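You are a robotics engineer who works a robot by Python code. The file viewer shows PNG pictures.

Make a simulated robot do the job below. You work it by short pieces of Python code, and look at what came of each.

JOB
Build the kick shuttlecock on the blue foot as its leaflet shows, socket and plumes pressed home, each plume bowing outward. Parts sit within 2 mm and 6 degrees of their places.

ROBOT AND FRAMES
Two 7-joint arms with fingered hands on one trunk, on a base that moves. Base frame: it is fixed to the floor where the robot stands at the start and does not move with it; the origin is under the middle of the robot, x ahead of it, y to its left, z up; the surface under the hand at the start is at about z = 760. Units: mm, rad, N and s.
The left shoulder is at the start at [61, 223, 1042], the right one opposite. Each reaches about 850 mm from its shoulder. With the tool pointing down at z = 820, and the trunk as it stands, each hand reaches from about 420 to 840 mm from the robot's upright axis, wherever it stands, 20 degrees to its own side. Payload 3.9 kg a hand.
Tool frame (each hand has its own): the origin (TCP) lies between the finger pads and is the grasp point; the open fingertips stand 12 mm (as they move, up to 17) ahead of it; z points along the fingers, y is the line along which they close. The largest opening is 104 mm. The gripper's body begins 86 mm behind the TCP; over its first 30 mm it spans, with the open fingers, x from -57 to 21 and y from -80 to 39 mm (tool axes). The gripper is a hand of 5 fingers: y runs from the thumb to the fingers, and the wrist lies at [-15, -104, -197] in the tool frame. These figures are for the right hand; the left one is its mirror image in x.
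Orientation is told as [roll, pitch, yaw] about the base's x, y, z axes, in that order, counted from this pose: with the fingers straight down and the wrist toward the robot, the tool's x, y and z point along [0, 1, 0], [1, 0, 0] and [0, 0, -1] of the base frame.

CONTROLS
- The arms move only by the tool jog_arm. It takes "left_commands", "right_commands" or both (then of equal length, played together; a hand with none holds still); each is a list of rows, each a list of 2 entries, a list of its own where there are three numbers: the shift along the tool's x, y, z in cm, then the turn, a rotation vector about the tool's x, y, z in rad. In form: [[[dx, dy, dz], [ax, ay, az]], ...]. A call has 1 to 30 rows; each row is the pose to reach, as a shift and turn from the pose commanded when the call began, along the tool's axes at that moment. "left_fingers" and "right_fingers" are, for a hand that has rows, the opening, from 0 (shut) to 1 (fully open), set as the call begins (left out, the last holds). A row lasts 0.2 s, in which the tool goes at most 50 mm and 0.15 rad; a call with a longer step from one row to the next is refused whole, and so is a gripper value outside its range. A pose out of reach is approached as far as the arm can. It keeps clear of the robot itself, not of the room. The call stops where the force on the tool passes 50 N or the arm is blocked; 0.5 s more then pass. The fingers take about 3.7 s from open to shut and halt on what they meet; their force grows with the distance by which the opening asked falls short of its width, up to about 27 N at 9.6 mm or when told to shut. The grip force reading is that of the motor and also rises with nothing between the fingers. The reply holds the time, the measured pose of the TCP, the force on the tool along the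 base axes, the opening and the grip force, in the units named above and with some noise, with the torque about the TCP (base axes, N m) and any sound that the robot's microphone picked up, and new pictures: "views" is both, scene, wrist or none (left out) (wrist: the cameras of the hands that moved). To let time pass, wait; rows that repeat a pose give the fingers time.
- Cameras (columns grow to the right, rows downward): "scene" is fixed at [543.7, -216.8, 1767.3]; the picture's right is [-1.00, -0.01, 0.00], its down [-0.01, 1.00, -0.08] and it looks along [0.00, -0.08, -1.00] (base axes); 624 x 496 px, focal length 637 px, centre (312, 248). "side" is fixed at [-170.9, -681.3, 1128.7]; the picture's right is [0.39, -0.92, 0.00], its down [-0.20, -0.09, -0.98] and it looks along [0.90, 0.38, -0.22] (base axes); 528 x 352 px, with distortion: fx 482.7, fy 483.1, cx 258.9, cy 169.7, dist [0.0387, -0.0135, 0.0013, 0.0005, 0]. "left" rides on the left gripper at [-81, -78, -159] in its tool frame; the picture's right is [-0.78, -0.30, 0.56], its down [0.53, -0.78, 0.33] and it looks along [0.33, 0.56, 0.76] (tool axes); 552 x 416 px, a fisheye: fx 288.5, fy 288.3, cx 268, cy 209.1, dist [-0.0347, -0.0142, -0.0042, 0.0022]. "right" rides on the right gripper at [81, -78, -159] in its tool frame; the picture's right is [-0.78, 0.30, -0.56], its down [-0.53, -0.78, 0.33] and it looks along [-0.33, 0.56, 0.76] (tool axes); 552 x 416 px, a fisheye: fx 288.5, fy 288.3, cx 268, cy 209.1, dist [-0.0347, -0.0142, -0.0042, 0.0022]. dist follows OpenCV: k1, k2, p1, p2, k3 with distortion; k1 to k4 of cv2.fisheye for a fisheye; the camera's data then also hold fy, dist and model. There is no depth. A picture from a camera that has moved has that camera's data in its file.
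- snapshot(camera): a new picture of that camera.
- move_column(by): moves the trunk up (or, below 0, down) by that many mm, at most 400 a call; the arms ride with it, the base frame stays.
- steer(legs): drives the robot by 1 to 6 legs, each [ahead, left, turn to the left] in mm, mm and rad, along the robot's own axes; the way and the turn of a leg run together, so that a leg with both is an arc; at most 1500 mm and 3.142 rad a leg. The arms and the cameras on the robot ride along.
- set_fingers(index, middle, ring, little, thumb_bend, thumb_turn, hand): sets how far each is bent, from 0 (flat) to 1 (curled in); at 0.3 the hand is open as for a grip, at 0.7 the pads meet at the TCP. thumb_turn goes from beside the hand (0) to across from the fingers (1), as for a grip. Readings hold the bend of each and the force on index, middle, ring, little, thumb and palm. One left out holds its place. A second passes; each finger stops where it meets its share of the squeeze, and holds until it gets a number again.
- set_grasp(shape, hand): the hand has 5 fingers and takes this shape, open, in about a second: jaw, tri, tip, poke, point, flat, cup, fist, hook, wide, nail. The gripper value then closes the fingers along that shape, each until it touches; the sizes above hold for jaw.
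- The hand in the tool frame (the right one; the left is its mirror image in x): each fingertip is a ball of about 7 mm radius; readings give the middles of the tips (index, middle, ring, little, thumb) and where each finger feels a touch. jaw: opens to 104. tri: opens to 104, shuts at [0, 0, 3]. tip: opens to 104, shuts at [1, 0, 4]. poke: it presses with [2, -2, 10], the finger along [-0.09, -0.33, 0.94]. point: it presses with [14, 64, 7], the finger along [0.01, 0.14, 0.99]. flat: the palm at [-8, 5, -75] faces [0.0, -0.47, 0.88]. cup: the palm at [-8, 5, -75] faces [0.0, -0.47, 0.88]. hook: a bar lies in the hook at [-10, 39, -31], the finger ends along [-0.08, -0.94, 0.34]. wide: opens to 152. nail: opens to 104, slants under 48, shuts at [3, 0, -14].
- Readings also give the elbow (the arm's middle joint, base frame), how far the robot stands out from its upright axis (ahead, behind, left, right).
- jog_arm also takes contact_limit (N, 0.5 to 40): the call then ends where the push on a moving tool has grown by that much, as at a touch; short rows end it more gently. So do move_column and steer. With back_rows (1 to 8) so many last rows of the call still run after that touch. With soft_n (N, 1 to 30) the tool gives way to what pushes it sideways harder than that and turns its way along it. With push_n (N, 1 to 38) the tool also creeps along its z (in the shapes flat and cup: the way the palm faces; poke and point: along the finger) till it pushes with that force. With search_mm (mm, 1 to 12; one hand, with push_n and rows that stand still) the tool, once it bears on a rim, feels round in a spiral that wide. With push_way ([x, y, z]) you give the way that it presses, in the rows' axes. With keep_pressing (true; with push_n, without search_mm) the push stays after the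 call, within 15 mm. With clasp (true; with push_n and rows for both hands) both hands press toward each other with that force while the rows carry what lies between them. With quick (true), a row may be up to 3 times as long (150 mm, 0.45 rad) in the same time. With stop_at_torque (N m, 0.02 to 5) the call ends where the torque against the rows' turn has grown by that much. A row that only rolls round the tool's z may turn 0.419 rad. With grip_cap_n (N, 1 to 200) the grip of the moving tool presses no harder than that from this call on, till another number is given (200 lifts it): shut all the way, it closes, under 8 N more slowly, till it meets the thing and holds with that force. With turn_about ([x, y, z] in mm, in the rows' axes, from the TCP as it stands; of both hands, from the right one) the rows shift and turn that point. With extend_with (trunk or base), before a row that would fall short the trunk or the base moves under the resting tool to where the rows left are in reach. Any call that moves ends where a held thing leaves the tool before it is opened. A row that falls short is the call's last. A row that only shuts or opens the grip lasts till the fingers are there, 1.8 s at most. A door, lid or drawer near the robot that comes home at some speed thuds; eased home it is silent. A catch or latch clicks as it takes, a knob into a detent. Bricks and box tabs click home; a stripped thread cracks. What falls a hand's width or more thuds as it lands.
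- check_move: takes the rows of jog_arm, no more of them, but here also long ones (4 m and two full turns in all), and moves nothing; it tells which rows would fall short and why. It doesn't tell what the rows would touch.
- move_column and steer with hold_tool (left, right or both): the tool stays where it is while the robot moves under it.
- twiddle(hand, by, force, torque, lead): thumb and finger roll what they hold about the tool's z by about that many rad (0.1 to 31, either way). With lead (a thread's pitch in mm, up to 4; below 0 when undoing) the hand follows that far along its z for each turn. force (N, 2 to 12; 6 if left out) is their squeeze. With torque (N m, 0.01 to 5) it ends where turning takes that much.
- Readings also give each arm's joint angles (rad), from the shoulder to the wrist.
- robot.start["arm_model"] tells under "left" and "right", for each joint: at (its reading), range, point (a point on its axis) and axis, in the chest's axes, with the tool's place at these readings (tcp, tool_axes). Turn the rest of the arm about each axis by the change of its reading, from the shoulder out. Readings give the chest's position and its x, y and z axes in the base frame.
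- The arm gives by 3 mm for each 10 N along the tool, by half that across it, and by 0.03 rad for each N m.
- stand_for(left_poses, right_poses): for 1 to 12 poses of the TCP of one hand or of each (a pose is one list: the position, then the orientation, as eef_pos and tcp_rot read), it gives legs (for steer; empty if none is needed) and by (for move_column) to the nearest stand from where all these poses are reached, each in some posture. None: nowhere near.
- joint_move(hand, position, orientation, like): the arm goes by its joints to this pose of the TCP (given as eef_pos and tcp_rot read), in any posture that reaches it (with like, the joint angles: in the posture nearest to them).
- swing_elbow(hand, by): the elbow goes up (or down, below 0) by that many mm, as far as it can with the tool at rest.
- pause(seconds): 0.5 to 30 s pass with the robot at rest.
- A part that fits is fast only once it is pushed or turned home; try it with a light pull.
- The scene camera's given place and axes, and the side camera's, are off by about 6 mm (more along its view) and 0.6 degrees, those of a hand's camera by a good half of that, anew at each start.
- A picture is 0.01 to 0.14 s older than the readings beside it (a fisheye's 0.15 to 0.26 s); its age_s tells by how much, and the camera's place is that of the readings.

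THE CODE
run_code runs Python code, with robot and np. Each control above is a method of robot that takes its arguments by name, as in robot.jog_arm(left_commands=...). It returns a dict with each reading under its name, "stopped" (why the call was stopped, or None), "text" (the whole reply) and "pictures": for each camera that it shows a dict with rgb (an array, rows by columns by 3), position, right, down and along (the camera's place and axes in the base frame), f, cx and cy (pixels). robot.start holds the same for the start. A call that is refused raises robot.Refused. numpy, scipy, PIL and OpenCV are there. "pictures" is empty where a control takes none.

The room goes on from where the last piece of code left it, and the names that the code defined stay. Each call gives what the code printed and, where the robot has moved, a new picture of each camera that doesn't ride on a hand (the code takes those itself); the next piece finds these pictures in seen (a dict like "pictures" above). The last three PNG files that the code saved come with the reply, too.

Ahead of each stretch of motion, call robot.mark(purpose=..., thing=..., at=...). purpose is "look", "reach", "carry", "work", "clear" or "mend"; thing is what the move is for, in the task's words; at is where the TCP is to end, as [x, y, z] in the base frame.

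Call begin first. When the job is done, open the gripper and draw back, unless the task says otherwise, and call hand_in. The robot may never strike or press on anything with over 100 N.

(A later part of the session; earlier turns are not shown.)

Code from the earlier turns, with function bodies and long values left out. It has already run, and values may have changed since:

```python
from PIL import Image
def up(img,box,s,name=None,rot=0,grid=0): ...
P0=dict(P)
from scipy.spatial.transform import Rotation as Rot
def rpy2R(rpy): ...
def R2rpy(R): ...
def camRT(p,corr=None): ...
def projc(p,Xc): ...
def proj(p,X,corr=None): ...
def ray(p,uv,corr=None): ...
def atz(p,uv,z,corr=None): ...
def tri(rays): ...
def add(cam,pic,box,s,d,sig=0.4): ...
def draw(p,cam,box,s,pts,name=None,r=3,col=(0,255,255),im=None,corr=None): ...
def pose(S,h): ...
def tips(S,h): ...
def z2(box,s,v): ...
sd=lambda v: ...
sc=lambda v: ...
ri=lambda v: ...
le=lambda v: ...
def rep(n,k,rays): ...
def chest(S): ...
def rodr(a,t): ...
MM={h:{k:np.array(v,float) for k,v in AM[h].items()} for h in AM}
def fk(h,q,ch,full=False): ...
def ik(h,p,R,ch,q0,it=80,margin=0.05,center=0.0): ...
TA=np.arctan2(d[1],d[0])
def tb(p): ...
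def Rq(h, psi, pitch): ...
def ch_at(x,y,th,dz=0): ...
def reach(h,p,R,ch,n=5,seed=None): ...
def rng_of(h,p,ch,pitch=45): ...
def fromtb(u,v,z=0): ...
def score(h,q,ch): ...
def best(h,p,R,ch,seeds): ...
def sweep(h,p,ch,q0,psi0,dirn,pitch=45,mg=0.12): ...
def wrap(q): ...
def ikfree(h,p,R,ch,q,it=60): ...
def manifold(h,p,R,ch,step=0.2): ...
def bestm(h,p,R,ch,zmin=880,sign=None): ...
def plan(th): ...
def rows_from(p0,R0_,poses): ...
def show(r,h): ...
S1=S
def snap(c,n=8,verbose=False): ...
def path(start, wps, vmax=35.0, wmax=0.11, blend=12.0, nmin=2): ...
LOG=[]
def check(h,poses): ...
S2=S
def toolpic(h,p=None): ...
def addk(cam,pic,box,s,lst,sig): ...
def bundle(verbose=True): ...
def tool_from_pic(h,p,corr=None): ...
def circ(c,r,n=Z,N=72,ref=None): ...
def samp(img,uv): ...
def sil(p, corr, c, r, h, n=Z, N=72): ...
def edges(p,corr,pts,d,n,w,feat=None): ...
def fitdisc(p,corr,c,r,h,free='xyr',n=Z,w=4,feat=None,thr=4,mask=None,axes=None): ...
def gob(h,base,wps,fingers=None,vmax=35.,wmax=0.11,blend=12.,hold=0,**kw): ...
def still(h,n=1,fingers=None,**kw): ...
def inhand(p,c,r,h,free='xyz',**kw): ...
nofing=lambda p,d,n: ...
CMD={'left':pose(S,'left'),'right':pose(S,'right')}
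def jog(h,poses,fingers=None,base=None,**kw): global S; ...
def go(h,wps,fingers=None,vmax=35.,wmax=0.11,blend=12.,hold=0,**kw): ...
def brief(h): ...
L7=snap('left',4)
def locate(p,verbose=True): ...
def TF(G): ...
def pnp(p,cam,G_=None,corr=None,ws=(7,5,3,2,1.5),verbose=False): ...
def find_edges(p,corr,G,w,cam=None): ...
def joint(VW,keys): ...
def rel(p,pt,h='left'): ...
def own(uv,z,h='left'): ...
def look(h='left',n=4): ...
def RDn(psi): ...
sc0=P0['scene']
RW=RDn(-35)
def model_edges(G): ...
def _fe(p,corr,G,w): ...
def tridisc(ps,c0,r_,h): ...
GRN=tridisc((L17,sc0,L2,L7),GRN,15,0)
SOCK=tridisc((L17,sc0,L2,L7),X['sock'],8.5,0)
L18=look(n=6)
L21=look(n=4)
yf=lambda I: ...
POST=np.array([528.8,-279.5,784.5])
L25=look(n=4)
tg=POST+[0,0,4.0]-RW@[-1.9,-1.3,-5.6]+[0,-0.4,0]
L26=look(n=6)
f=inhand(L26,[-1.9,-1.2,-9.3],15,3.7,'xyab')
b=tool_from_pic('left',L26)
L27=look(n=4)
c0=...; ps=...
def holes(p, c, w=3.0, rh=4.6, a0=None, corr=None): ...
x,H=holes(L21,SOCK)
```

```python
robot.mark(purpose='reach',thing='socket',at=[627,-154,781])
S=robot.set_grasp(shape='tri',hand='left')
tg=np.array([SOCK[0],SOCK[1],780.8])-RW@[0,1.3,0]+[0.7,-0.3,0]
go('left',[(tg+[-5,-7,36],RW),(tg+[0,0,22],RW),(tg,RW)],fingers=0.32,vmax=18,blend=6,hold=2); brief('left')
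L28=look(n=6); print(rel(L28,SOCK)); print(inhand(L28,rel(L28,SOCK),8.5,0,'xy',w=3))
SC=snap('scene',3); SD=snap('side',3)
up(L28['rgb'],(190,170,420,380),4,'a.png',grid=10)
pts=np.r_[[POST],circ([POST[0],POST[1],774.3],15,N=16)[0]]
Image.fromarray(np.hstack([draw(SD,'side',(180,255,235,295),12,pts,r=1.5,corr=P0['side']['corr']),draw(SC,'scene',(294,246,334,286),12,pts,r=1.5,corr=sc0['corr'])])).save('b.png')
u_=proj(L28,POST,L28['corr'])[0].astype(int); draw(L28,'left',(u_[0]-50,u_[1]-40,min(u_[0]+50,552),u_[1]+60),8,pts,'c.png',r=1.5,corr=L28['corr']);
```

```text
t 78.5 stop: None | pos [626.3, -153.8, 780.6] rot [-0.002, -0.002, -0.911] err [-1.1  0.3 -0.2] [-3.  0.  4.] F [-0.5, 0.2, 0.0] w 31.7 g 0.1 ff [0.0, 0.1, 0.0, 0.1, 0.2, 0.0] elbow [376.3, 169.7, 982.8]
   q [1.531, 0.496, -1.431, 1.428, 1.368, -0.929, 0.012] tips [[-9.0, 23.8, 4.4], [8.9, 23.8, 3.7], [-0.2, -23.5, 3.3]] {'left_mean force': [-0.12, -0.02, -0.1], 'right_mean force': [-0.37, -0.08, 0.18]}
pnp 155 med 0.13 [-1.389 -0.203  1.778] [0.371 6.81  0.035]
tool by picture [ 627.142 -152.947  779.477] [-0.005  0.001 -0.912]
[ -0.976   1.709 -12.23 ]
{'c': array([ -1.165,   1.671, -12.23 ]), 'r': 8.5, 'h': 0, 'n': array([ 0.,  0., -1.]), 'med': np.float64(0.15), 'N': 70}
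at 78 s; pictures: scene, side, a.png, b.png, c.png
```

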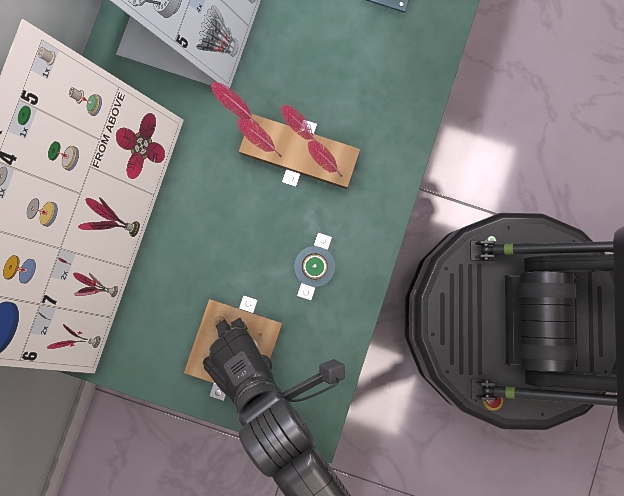

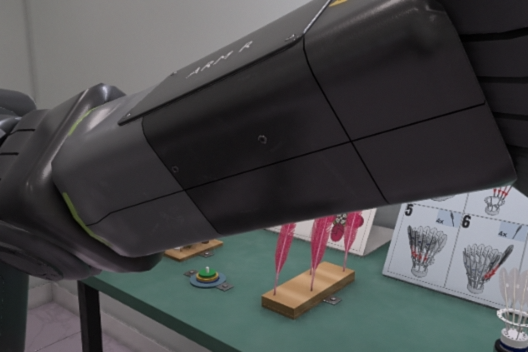

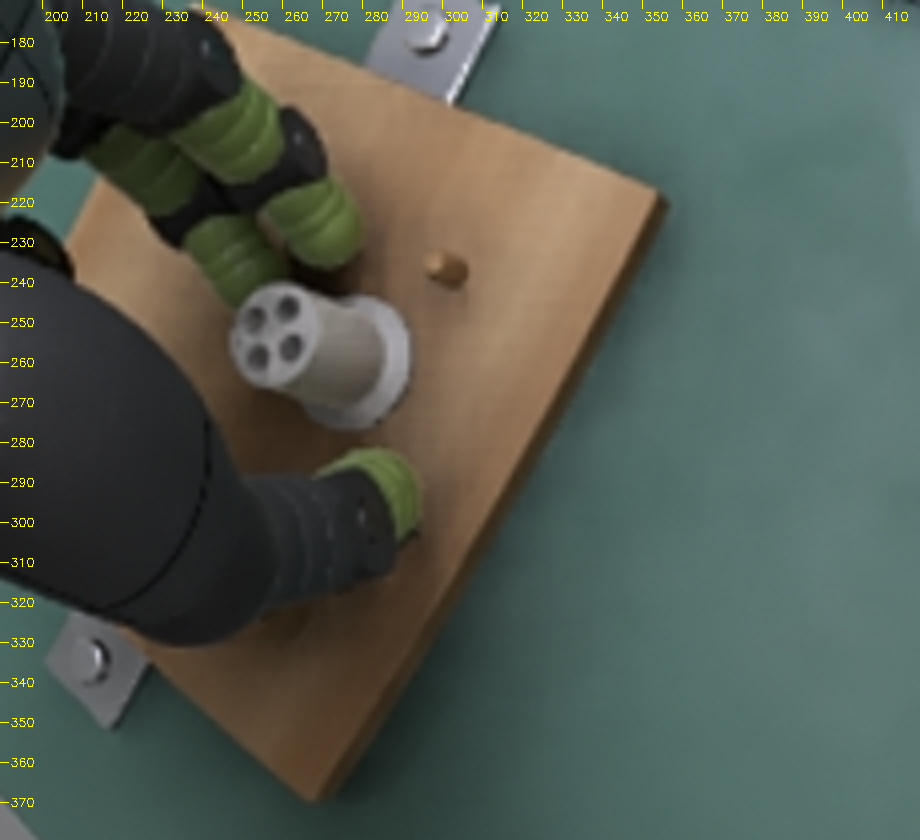

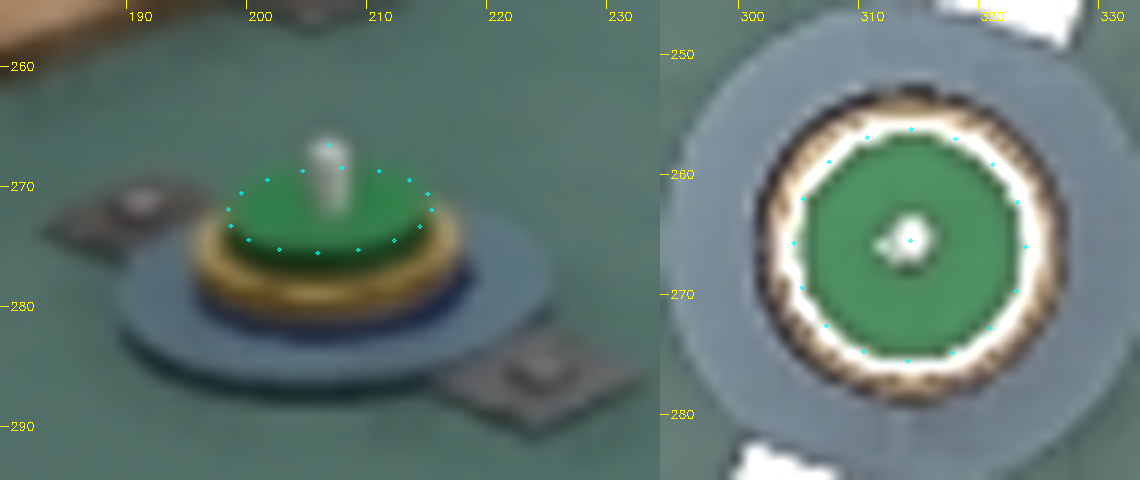

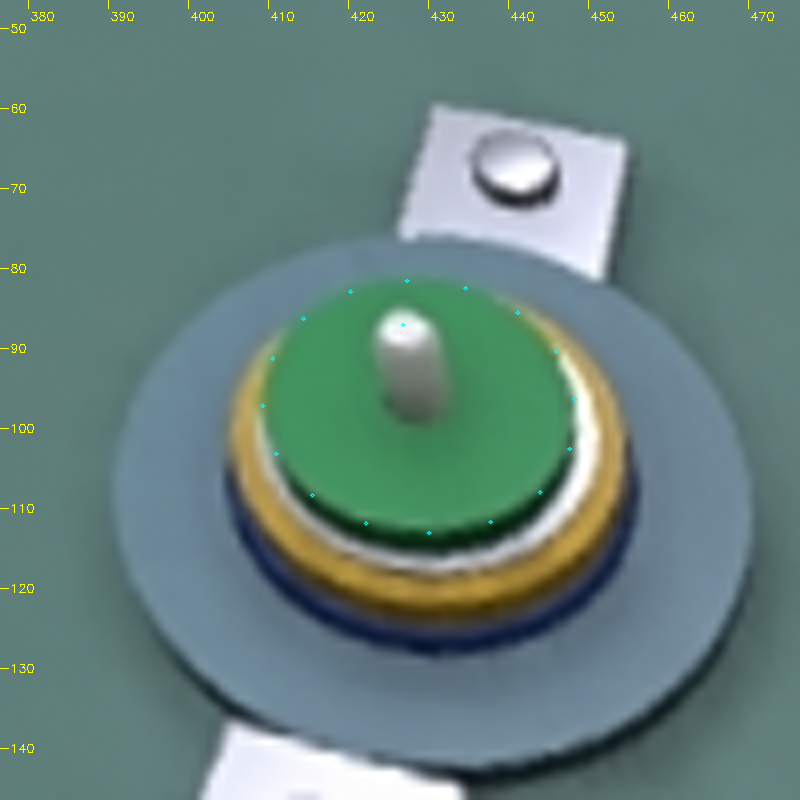

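```python
c0=CMD['left']; tg=(c0[0]+c0[1]@[-1.1,0.3,-1.0],c0[1])
jog('left',[tg]*7,fingers=0.0,grip_cap_n=6); brief('left')
L29=look(n=6); print(rel(L29,SOCK)); f=inhand(L29,rel(L29,SOCK),8.5,0,'xy',w=3); print(f)
print(inhand(L29,f['c']+[0,0,22.3],12,0,'xy',w=3,mask=lambda p,d,n:n&(d[:,0]<-0.2)))
print(inhand(L28,rel(L28,SOCK)+[0,0,22.3],12,0,'xy',w=3,mask=lambda p,d,n:n&(d[:,0]<-0.2)))
up(L29['rgb'],(190,170,370,350),5,'a.png',grid=10);
```

```text
t 80.3 stop: None | pos [626.4, -153.6, 782.2] rot [0.0, -0.002, -0.911] err [-0.3  1.4  0.4] [-2. -1.  4.] F [0.1, 0.0, 0.4] w 7.0 g 4.5 ff [2.2, 3.3, 0.0, 0.0, 5.0, 0.0] elbow [376.3, 169.7, 982.8]
   q [1.532, 0.497, -1.429, 1.433, 1.367, -0.93, 0.019] tips [[-8.8, 12.5, 4.2], [8.7, 11.3, 3.6], [0.3, -12.9, 3.1]] {'left_mean force': [0.14, 0.1, 0.38], 'left_touch': [[-5.8, 8.1, 4.0], [5.3, 7.3, 5.0], None, None, [0.3, -7.2, 3.4]], 'right_mean force': [0.01, -0.05, -0.01]}
pnp 158 med 0.14 [-0.937  0.43   0.556] [ 0.193  4.01  -0.219]
tool by picture [ 625.949 -153.637  781.327] [-0.004  0.001 -0.912]
[  0.413   1.893 -10.387]
{'c': array([ -0.538,   1.305, -10.387]), 'r': 8.5, 'h': 0, 'n': array([ 0.,  0., -1.]), 'med': np.float64(0.18), 'N': 72}
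{'c': array([-0.698,  0.361, 11.913]), 'r': 12, 'h': 0, 'n': array([ 0.,  0., -1.]), 'med': np.float64(0.2), 'N': 23}
{'c': array([-1.128,  1.487, 10.07 ]), 'r': 12, 'h': 0, 'n': array([ 0.,  0., -1.]), 'med': np.float64(0.12), 'N': 23}
at 80 s; pictures: scene, side, a.png
```

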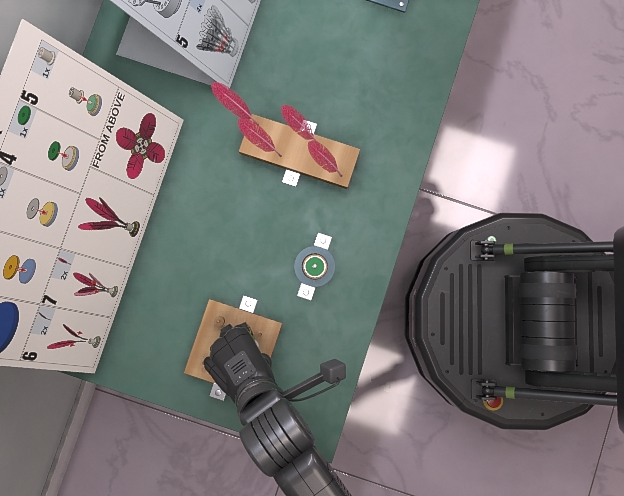

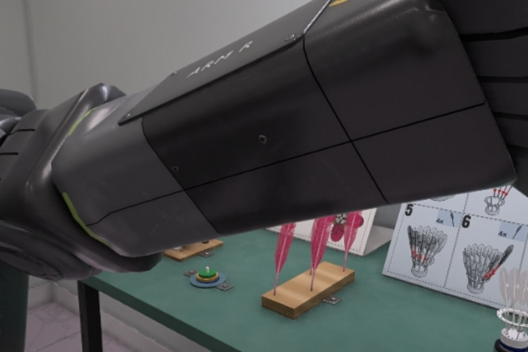

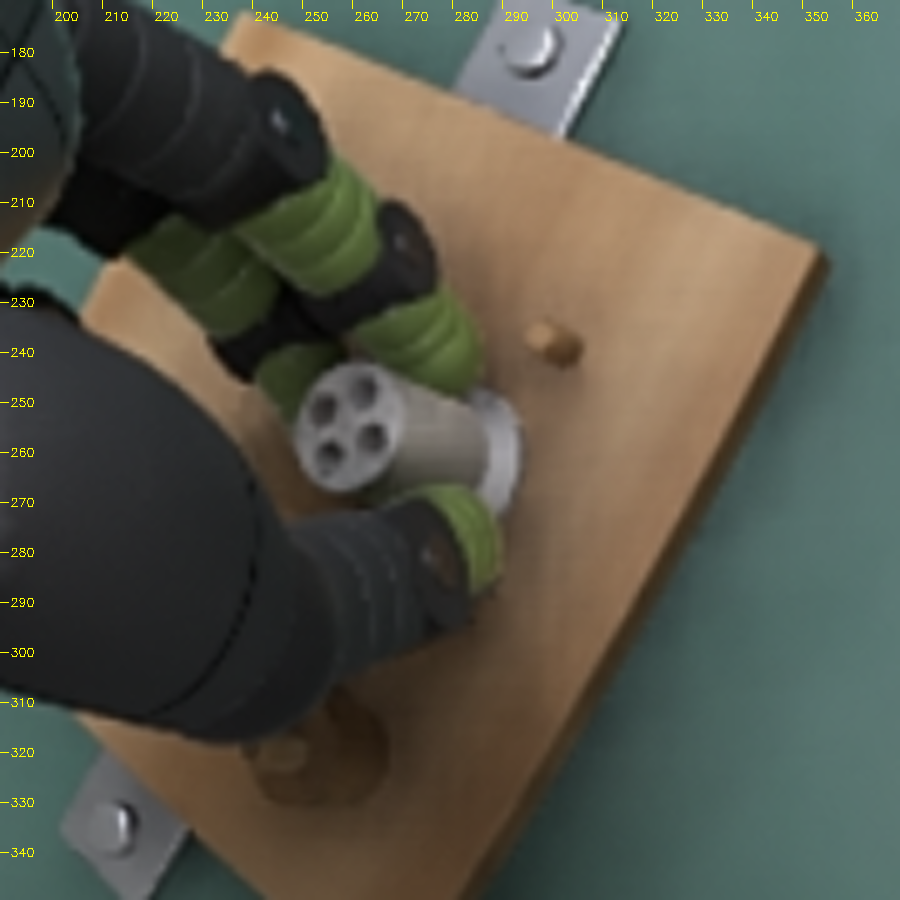

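```python
robot.mark(purpose='carry',thing='socket',at=[529,-280,790])
RS=RDn(-28)
c0=CMD['left']
tg=POST+[0,0,4.5]-RS@[-0.6,0.5,15]+[-0.2,-0.8,0]
ps=[(c0[0]+[0,0,dz],c0[1]) for dz in (1.5,4,8,14)]
ps+=path(ps[-1],[(c0[0]+[-6,-8,28],RW),(tg+[6,8,12],RS),(tg,RS)],vmax=22,blend=5)
jog('left',ps+[ps[-1]]*2); brief('left')
L30=look(n=6); print(rel(L30,POST))
f=inhand(L30,[-0.5,1.3,-10.4],8.5,0,'xy',w=3); print(f)
f2=inhand(L30,f['c']+[0,-1,22.3],12,0,'xy',w=3,mask=lambda p,d,n:n&(d[:,0]<-0.2)); print(f2)
up(L30['rgb'],(190,170,370,350),4,'a.png',grid=10)
b=tool_from_pic('left',L30)
pts=np.r_[[POST],b[0]+np.r_[circ(f['c'],8.5,N=12)[0],circ(f2['c'],12,N=16)[0]]@b[1].T]
draw(snap('side',3),'side',(180,240,235,290),14,pts,'b.png',r=1.5,corr=P0['side']['corr']);
```

```text
t 83.7 stop: None | pos [527.6, -280.0, 804.1] rot [-0.004, -0.002, -0.795] err [-1.1 -0.5  0.1] [-4.  1. -3.] F [-0.2, -0.9, -0.2] w 8.5 g 5.7 ff [3.8, 4.3, 0.0, 0.0, 6.3, 0.0] elbow [398.2, 102.8, 992.3]
   q [1.592, 0.286, -1.506, 1.71, 1.018, -1.093, 0.717] tips [[-7.9, 11.8, 4.3], [8.3, 11.4, 3.7], [0.3, -12.9, 3.1]] {'left_mean force': [0.33, 0.04, -0.44], 'left_touch': [[-4.8, 7.7, 4.1], [4.9, 7.7, 4.4], None, None, [-0.2, -7.8, 3.0]], 'right_mean force': [-0.03, 0.01, -0.18]}
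pnp 164 med 0.07 [-0.134  1.575  0.485] [ 0.004  1.562 -0.883]
tool by picture [ 528.253 -279.192  802.773] [-0.006  0.    -0.797]
[ 0.284  0.61  18.271]
{'c': array([ -0.595,   1.47 , -10.4  ]), 'r': 8.5, 'h': 0, 'n': array([ 0.,  0., -1.]), 'med': np.float64(0.29), 'N': 72}
{'c': array([-1.226, -0.335, 11.9  ]), 'r': 12, 'h': 0, 'n': array([ 0.,  0., -1.]), 'med': np.float64(0.11), 'N': 23}
at 84 s; pictures: scene, side, a.png, b.png
```

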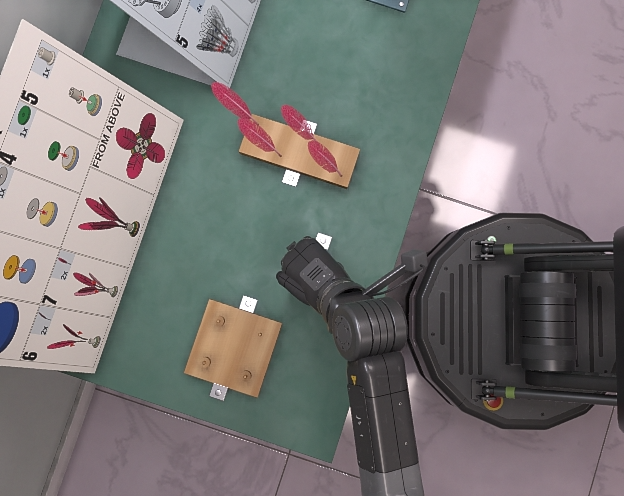

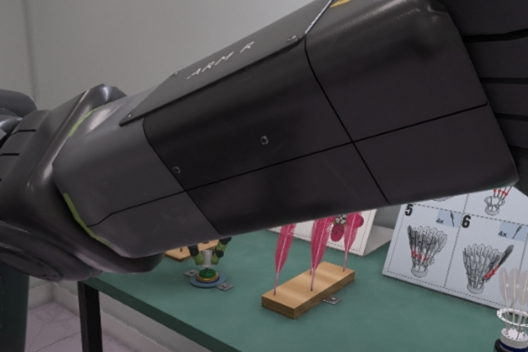

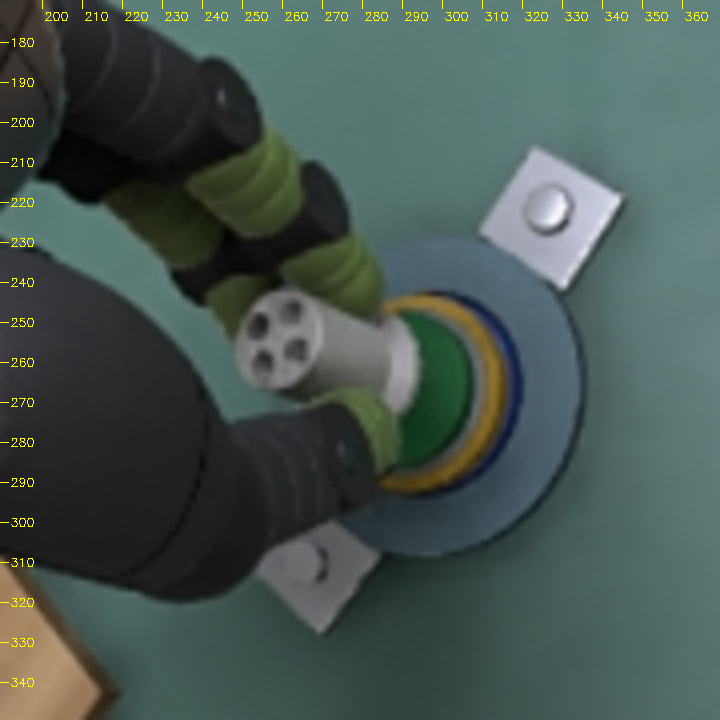

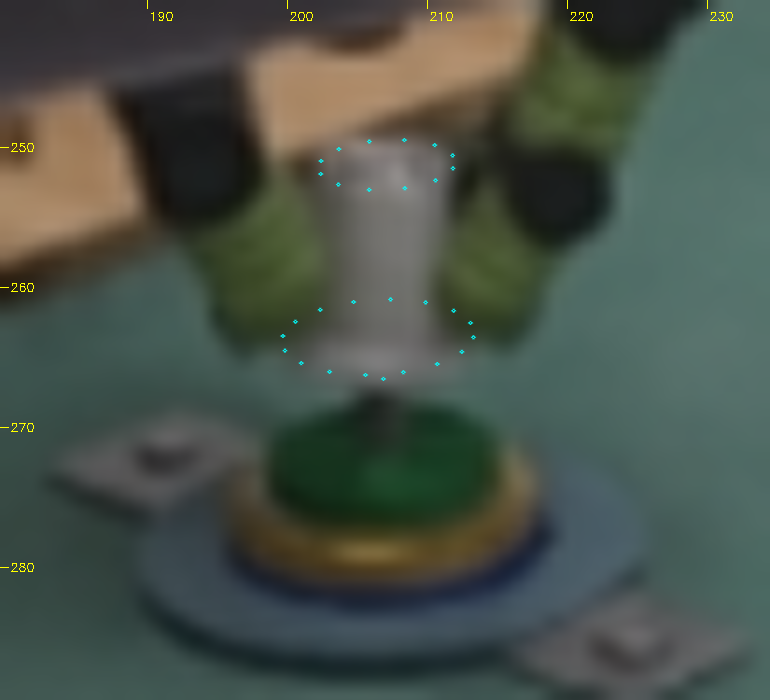

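```python
c0=CMD['left']; Rn=c0[1]@Rot.from_rotvec([-0.04,0,0]).as_matrix(); piv=np.array([-0.5,0.4,14.5])
pb=c0[0]+c0[1]@(piv+[0.8,0.2,0])
ps=[(pb-[0,0,dz]-Rn@piv,Rn) for dz in (1,2.5,4.5,7,10,13,16)]
jog('left',ps,contact_limit=4); brief('left')
L31=look(n=4); print(rel(L31,POST)); print(inhand(L31,[-0.5,1.3,-10.4],8.5,0,'xy',w=3))
Image.fromarray(np.hstack([up(L31['rgb'],(200,180,375,355),4),up(snap('side',3)['rgb'],(180,240,235,290),14,grid=10)])).save('a.png')
```

```text
t 85.5 stop: None | pos [529.7, -278.9, 790.8] rot [-0.004, -0.046, -0.79] err [ 0.7 -0.2  2.8] [-7. -1.  2.] F [0.3, 0.0, 4.4] w 8.6 g 5.9 ff [3.9, 6.8, 0.1, 0.0, 6.7, 0.0] elbow [395.8, 109.0, 979.5]
   q [1.55, 0.309, -1.517, 1.735, 0.934, -1.049, 0.749] tips [[-7.9, 11.8, 4.3], [8.3, 11.4, 3.7], [0.3, -12.9, 3.1]] {'left_touch': [[-5.6, 7.8, 3.8], [5.1, 8.1, 6.8], None, None, [-0.2, -8.3, 3.0]], 'heard': 'snap'}
pnp 161 med 0.07 [-1.521  0.314  0.21 ] [-0.99   3.266  1.119]
tool by picture [ 529.381 -277.991  790.366] [-0.005 -0.043 -0.793]
[-1.444  0.417  5.897]
{'c': array([ -0.516,   1.587, -10.4  ]), 'r': 8.5, 'h': 0, 'n': array([ 0.,  0., -1.]), 'med': np.float64(0.34), 'N': 72}
at 85 s; pictures: scene, side, a.png
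```

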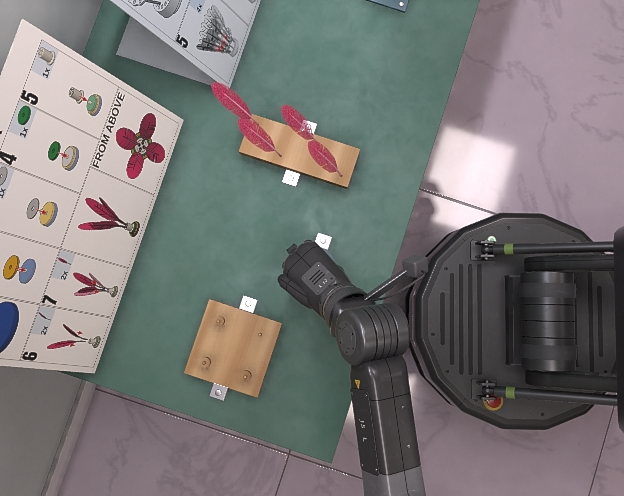

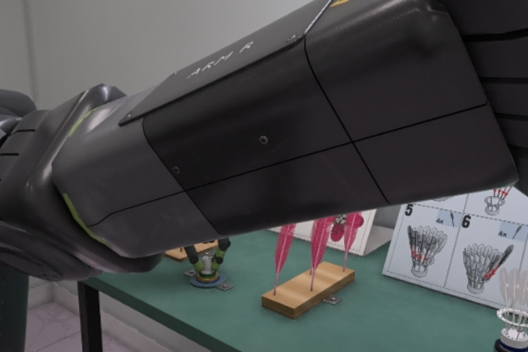

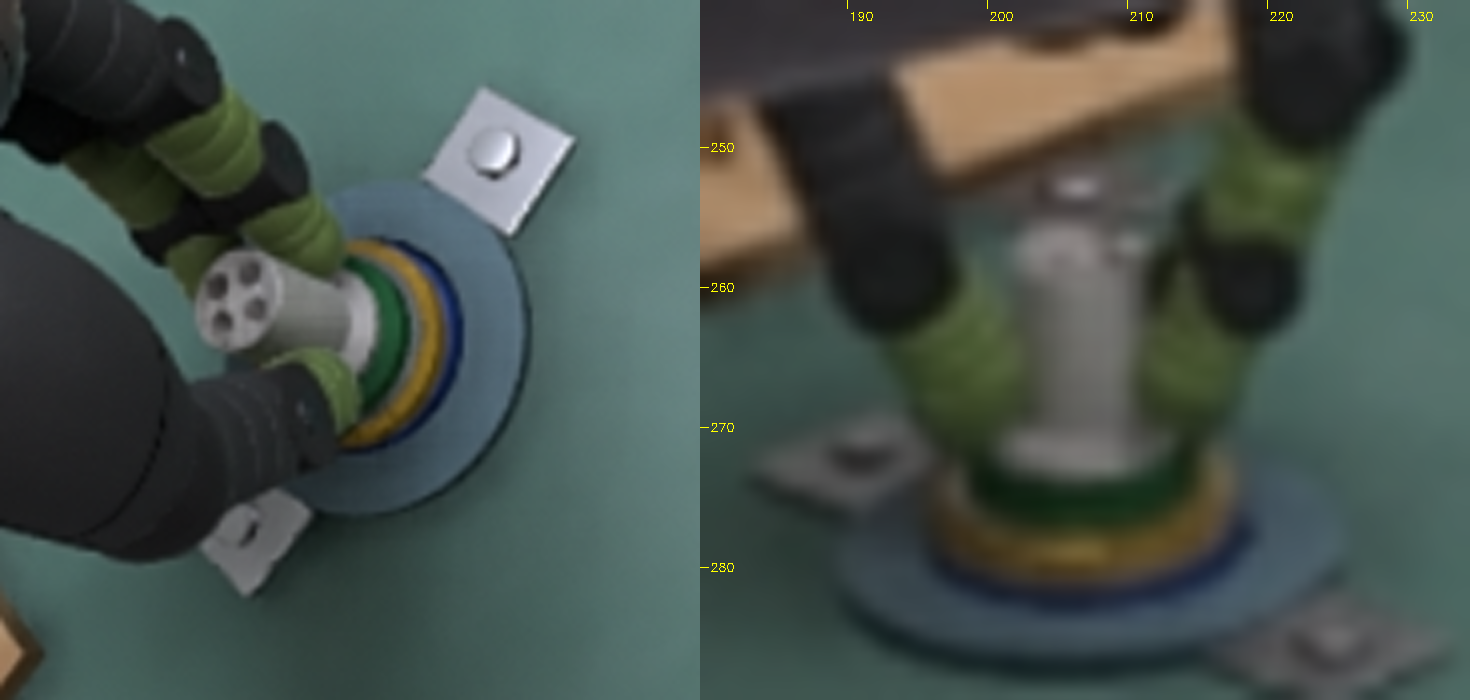

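```python
robot.mark(purpose='work',thing='socket',at=[529,-279,789])
c0=CMD['left']
jog('left',[(c0[0]-[0,0,dz],c0[1]) for dz in (1,2,3,3.5,3.5,3.5)],grip_cap_n=10); brief('left')
L32=look(n=4); print(rel(L32,POST)); print(inhand(L32,[-0.5,1.3,-10.4],8.5,0,'xy',w=3))
SDa=snap('side',3)
Image.fromarray(np.hstack([up(L32['rgb'],(200,180,375,355),4),up(SDa['rgb'],(180,240,235,290),14,grid=10)])).save('a.png')
```

```text
t 86.7 stop: None | pos [529.1, -279.5, 789.9] rot [0.0, -0.051, -0.794] err [ 0.1 -0.8  5.4] [-8. -8. -1.] F [0.2, -1.0, 8.0] w 9.1 g 10.0 ff [4.6, 11.1, 0.0, 0.0, 9.9, 0.1] elbow [396.2, 114.4, 980.2]
   q [1.546, 0.309, -1.517, 1.738, 0.927, -1.045, 0.752] tips [[-9.2, 11.1, 4.1], [8.6, 9.9, 3.7], [0.3, -12.9, 3.1]] {'left_mean force': [-0.04, -0.92, 6.89], 'left_touch': [[-5.6, 6.3, 2.4], [7.1, 7.9, 8.8], None, None, [0.2, -7.0, 3.8]], 'right_mean force': [0.28, 0.05, -0.02]}
pnp 167 med 0.06 [0.064 1.576 0.265] [-0.2   3.24 -1.71]
tool by picture [ 528.659 -278.674  788.964] [-0.004 -0.049 -0.794]
[-0.462  0.466  4.494]
{'c': array([  0.076,   1.756, -10.4  ]), 'r': 8.5, 'h': 0, 'n': array([ 0.,  0., -1.]), 'med': np.float64(0.34), 'N': 66}
at 87 s; pictures: scene, side, a.png
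```

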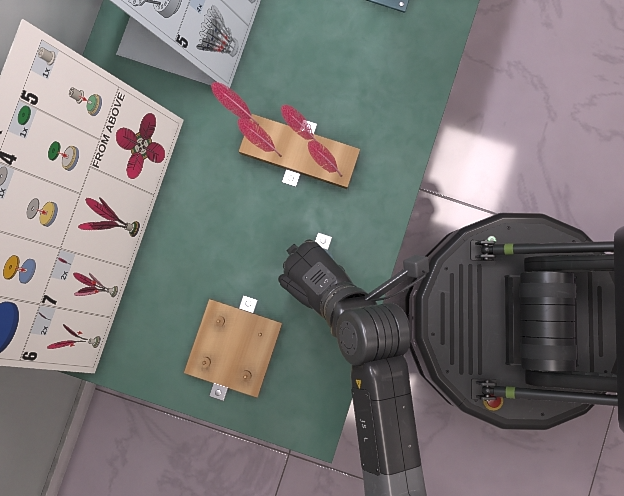

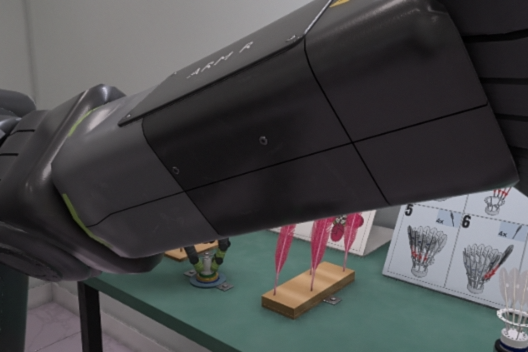

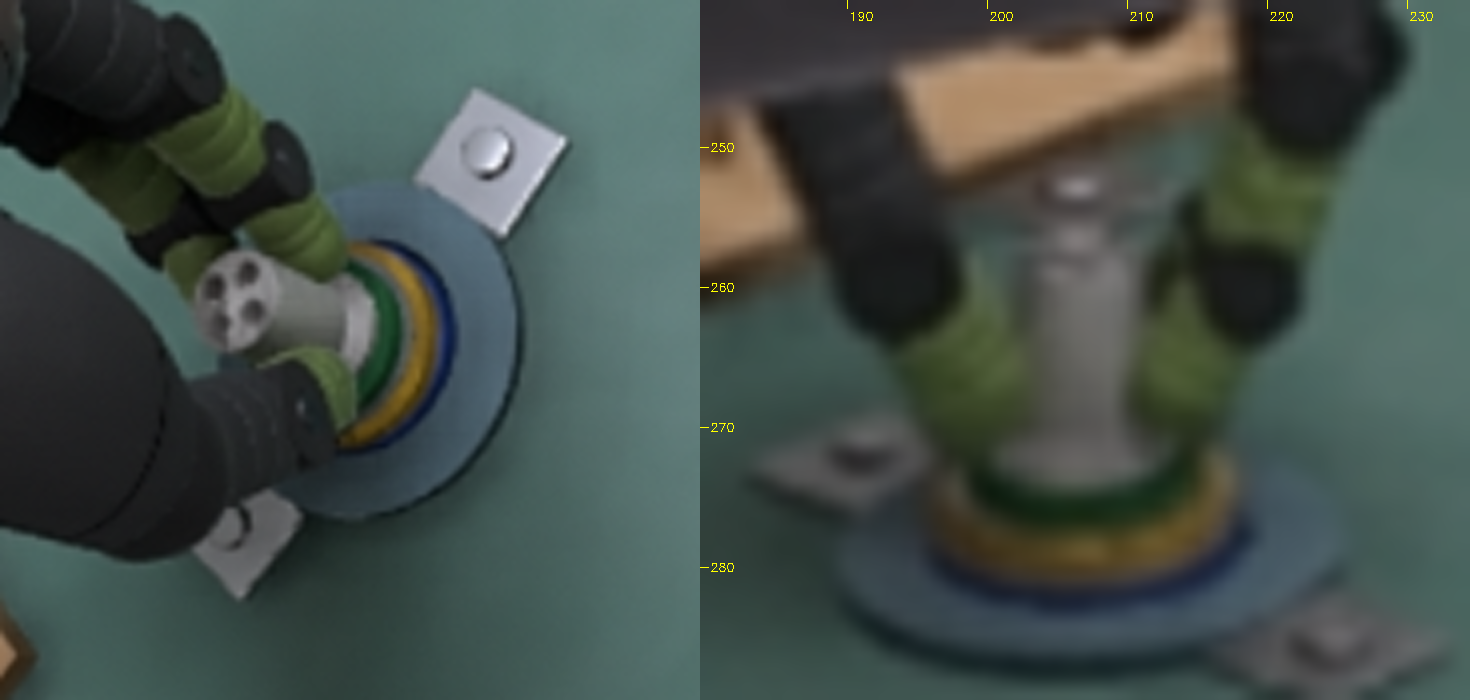

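```python
c0=CMD['left']
jog('left',[(c0[0]-[0,0,dz],c0[1]) for dz in (1.5,3,3,3)]); brief('left')
L33=look(n=3)
jog('left',[(c0[0]+[0,0,dz],c0[1]) for dz in (0,3,5,6.5,6.5,6.5)]); brief('left')
L34=look(n=4)
SDb=snap('side',3)
Image.fromarray(np.hstack([up(SDa['rgb'],(180,240,235,290),12,grid=10),up(SDb['rgb'],(180,240,235,290),12,grid=10)])).save('a.png')
Image.fromarray(np.hstack([up(L33['rgb'],(230,210,350,320),6),up(L34['rgb'],(230,210,350,320),6)])).save('b.png')
for p in (L32,L33,L34): print(fitdisc(p,p['corr'],[POST[0],POST[1],769.3],19.05,3.7,'z',w=3,feat=yf,thr=4,mask=(lambda q,d,n:n))['c'])
```

```text
t 87.6 stop: None | pos [529.9, -279.8, 789.0] rot [-0.001, -0.055, -0.794] err [ 0.9 -1.1  7.5] [-11. -10.  -2.] F [-0.3, -0.8, 13.2] w 9.4 g 9.9 ff [4.3, 14.8, 0.0, 0.0, 11.1, 0.0] elbow [393.7, 114.1, 979.0]
   q [1.543, 0.311, -1.517, 1.738, 0.918, -1.042, 0.752] tips [[-9.0, 10.8, 2.8], [8.6, 9.9, 3.7], [0.3, -12.9, 3.1]] {'left_mean force': [-0.13, -1.12, 12.93], 'left_touch': [[-4.8, 6.7, 3.0], [7.1, 6.5, 9.3], None, None, [-0.2, -7.5, 2.3]], 'right_mean force': [-0.22, -0.42, 0.08]}
pnp 163 med 0.06 [-1.569  1.445  0.582] [1.414 4.218 1.19 ]
tool by picture [ 528.877 -278.958  788.325] [-0.002 -0.055 -0.795]
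t 89.1 stop: None | pos [529.3, -278.8, 791.4] rot [-0.005, -0.044, -0.792] err [ 0.3 -0.1  0.4] [-6.  1.  0.] F [0.5, -0.7, 0.3] w 8.7 g 9.8 ff [5.5, 5.6, 0.0, 0.1, 8.5, 0.0] elbow [395.1, 110.3, 979.1]
   q [1.55, 0.311, -1.511, 1.74, 0.935, -1.056, 0.749] tips [[-8.7, 10.4, 4.5], [8.7, 11.1, 4.0], [0.0, -12.1, 2.9]] {'left_mean force': [0.59, -0.93, -0.18], 'left_touch': [[-6.7, 7.8, 4.1], [6.4, 7.0, 6.0], None, None, [0.0, -6.9, 3.0]], 'right_mean force': [0.12, -0.32, -0.05]}
pnp 159 med 0.07 [-0.811 -0.107  0.926] [-1.36   2.771 -0.673]
tool by picture [ 528.822 -277.54   790.714] [-0.004 -0.042 -0.792]
[ 528.8   -279.5    770.563]
[ 528.8   -279.5    770.646]
[ 528.8   -279.5    771.567]
at 89 s; pictures: scene, side, a.png, b.png
```

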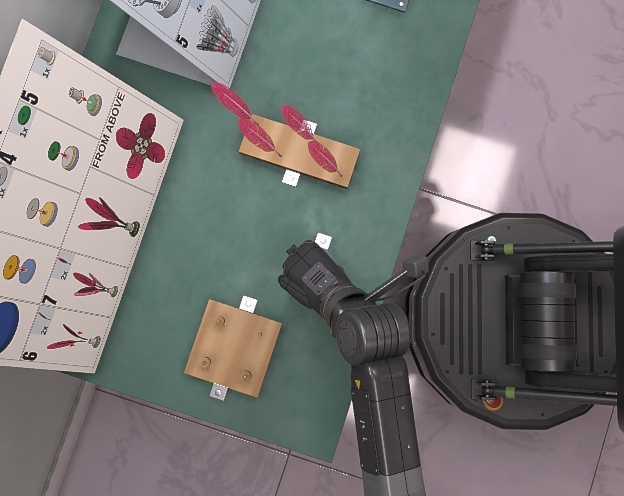

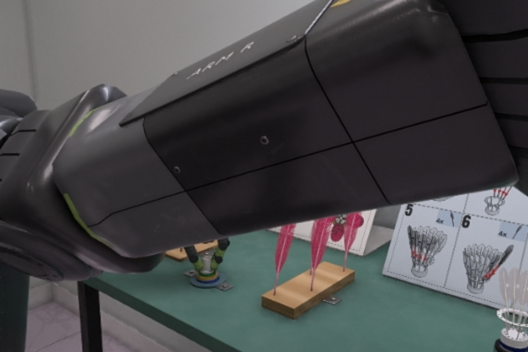

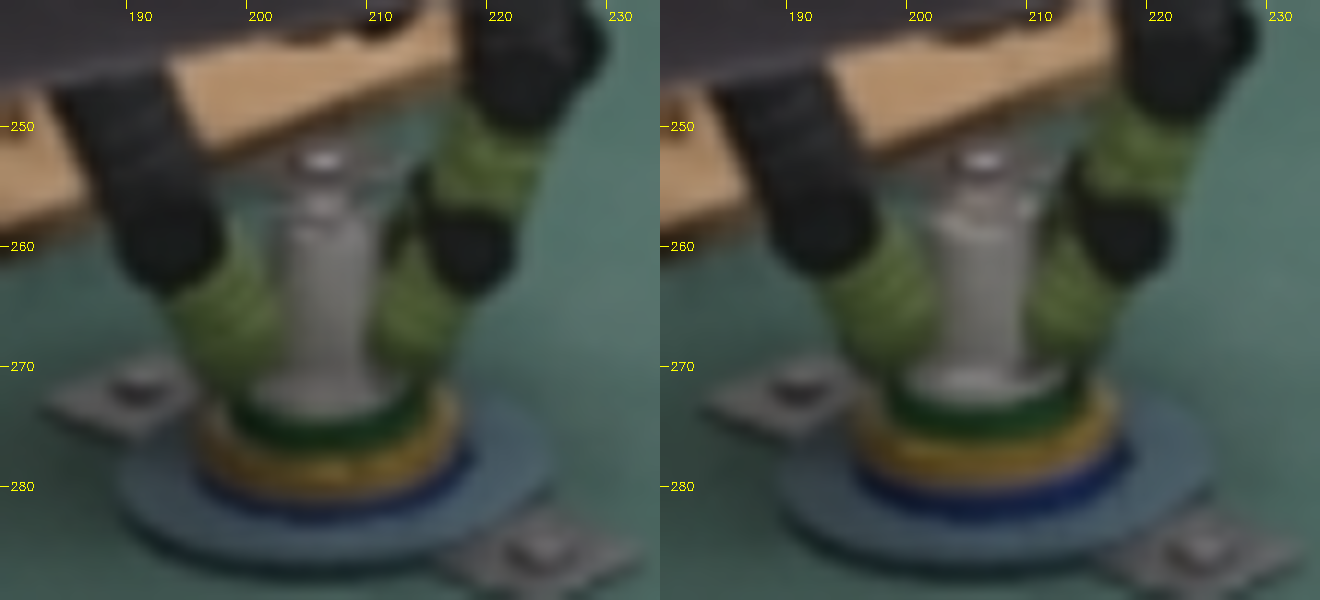

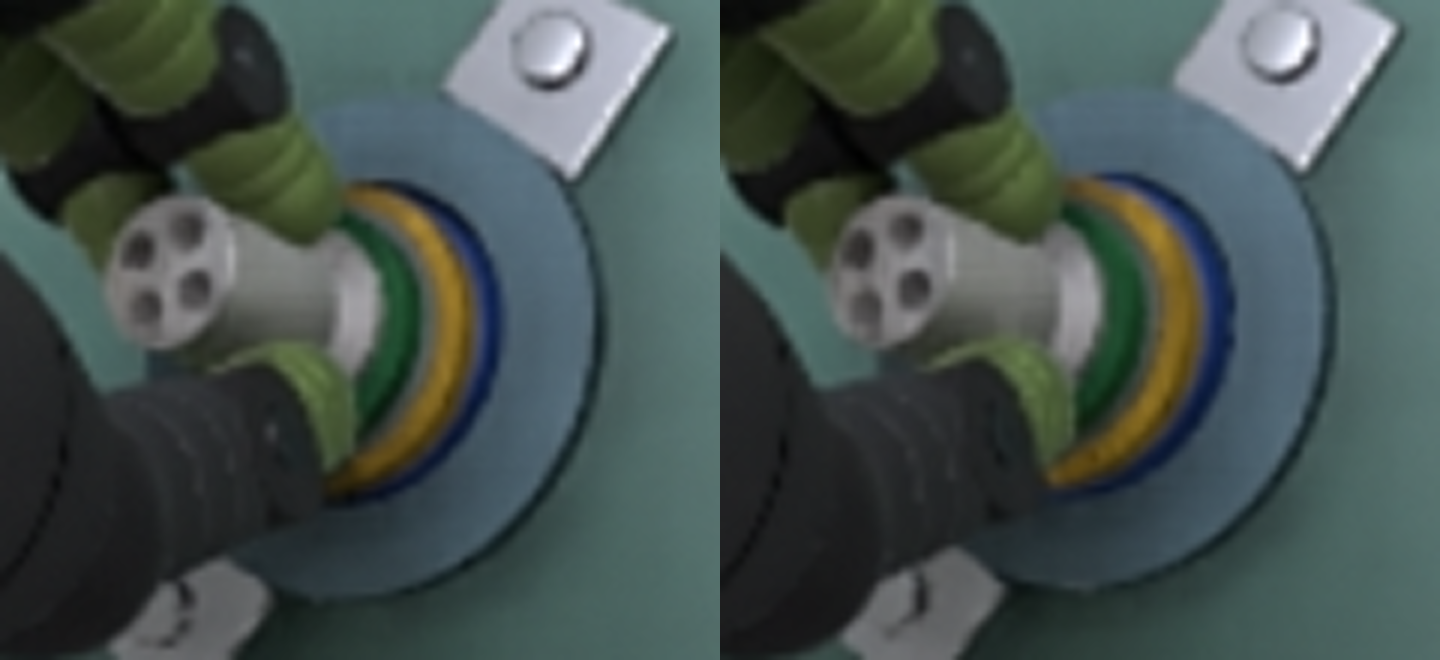

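```python
b=tool_from_pic('left',L34); f=inhand(L34,[-0.3,1.5,-10.4],8.5,0,'xy',w=3); x,H=holes(L34,b[0]+b[1]@f['c']); print(b[0]+b[1]@f['c'],x[:2],np.degrees(x[2]),x[3])
def track(h,poses,q,ch,sub=3,center=0.0):
    m=MM[h]; lo=m['range'][:,0]+0.01; hi=m['range'][:,1]-0.01; out=[]; q=np.array(q,float); prev=fk(h,q,ch)
    for p,R in poses:
        for k in range(1,sub+1):
            a=k/sub; Ri=prev[1]@Rot.from_rotvec(Rot.from_matrix(prev[1].T@R).as_rotvec()*a).as_matrix()
            q,ok=ik(h,prev[0]+(p-prev[0])*a,Ri,ch,q,it=10,margin=0.01,center=center)
        prev=(p,R); out.append((q.copy(),ok))
    return out
CH=chest(S)
for cen in (0,0.01):
    q=np.array(S1['left_joint angles']); print('center',cen)
    for s_ in [S2]+[l[0] for l in LOG if isinstance(l,tuple)][3::5]:
        q=track('left',[fk('left',s_['left_joint angles'],CH)],q,CH,sub=15,center=cen)[0][0]; print(q,fk('left',q,CH,True)[2][3].round(),s_['left_elbow'])
```

```text
[ 530.066 -278.229  801.18 ] [ 0.506 -0.097] 6.137977476448646 4.528735999347829
center 0
[ 1.48   0.249 -1.221  1.295  0.831 -1.248  0.695] [397.  94. 962.] [399.5, 98.9, 985.2]
[ 1.435  0.191 -1.284  1.665  0.705 -1.491  1.041] [395.  75. 946.] [401.3, 79.4, 971.6]
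[ 1.484 -0.102 -1.271  0.827  0.774 -1.089  0.662] [398. -21. 962.] [404.5, -18.1, 988.0]
[ 1.417  0.333 -1.112  1.033  1.333 -1.07  -0.352] [386. 122. 947.] [391.2, 129.4, 976.0]
[ 1.315  0.261 -1.272  1.658  0.911 -1.166  0.412] [378.  98. 911.] [393.9, 105.9, 971.2]
[ 1.319  0.26  -1.269  1.653  0.916 -1.167  0.408] [379.  97. 912.] [394.3, 105.8, 972.1]
[ 1.325  0.268 -1.248  1.735  0.819 -1.232  0.582] [379. 100. 915.] [395.8, 109.0, 979.5]
center 0.01
[ 1.526  0.263 -1.299  1.295  0.882 -1.21   0.73 ] [399.  98. 975.] [399.5, 98.9, 985.2]
[ 1.505  0.208 -1.368  1.665  0.763 -1.44   1.098] [400.  80. 967.] [401.3, 79.4, 971.6]
[ 1.522 -0.092 -1.363  0.827  0.852 -1.058  0.696] [401. -18. 972.] [404.5, -18.1, 988.0]
[ 1.453  0.348 -1.194  1.033  1.397 -1.031 -0.342] [387. 126. 956.] [391.2, 129.4, 976.0]
[ 1.375  0.276 -1.347  1.658  0.947 -1.115  0.454] [384. 102. 928.] [393.9, 105.9, 971.2]
[ 1.379  0.276 -1.345  1.653  0.953 -1.115  0.45 ] [385. 102. 929.] [394.3, 105.8, 972.1]
[ 1.39   0.286 -1.326  1.735  0.856 -1.179  0.633] [385. 105. 933.] [395.8, 109.0, 979.5]
at 89 s; pictures: none, as the robot has not moved
```

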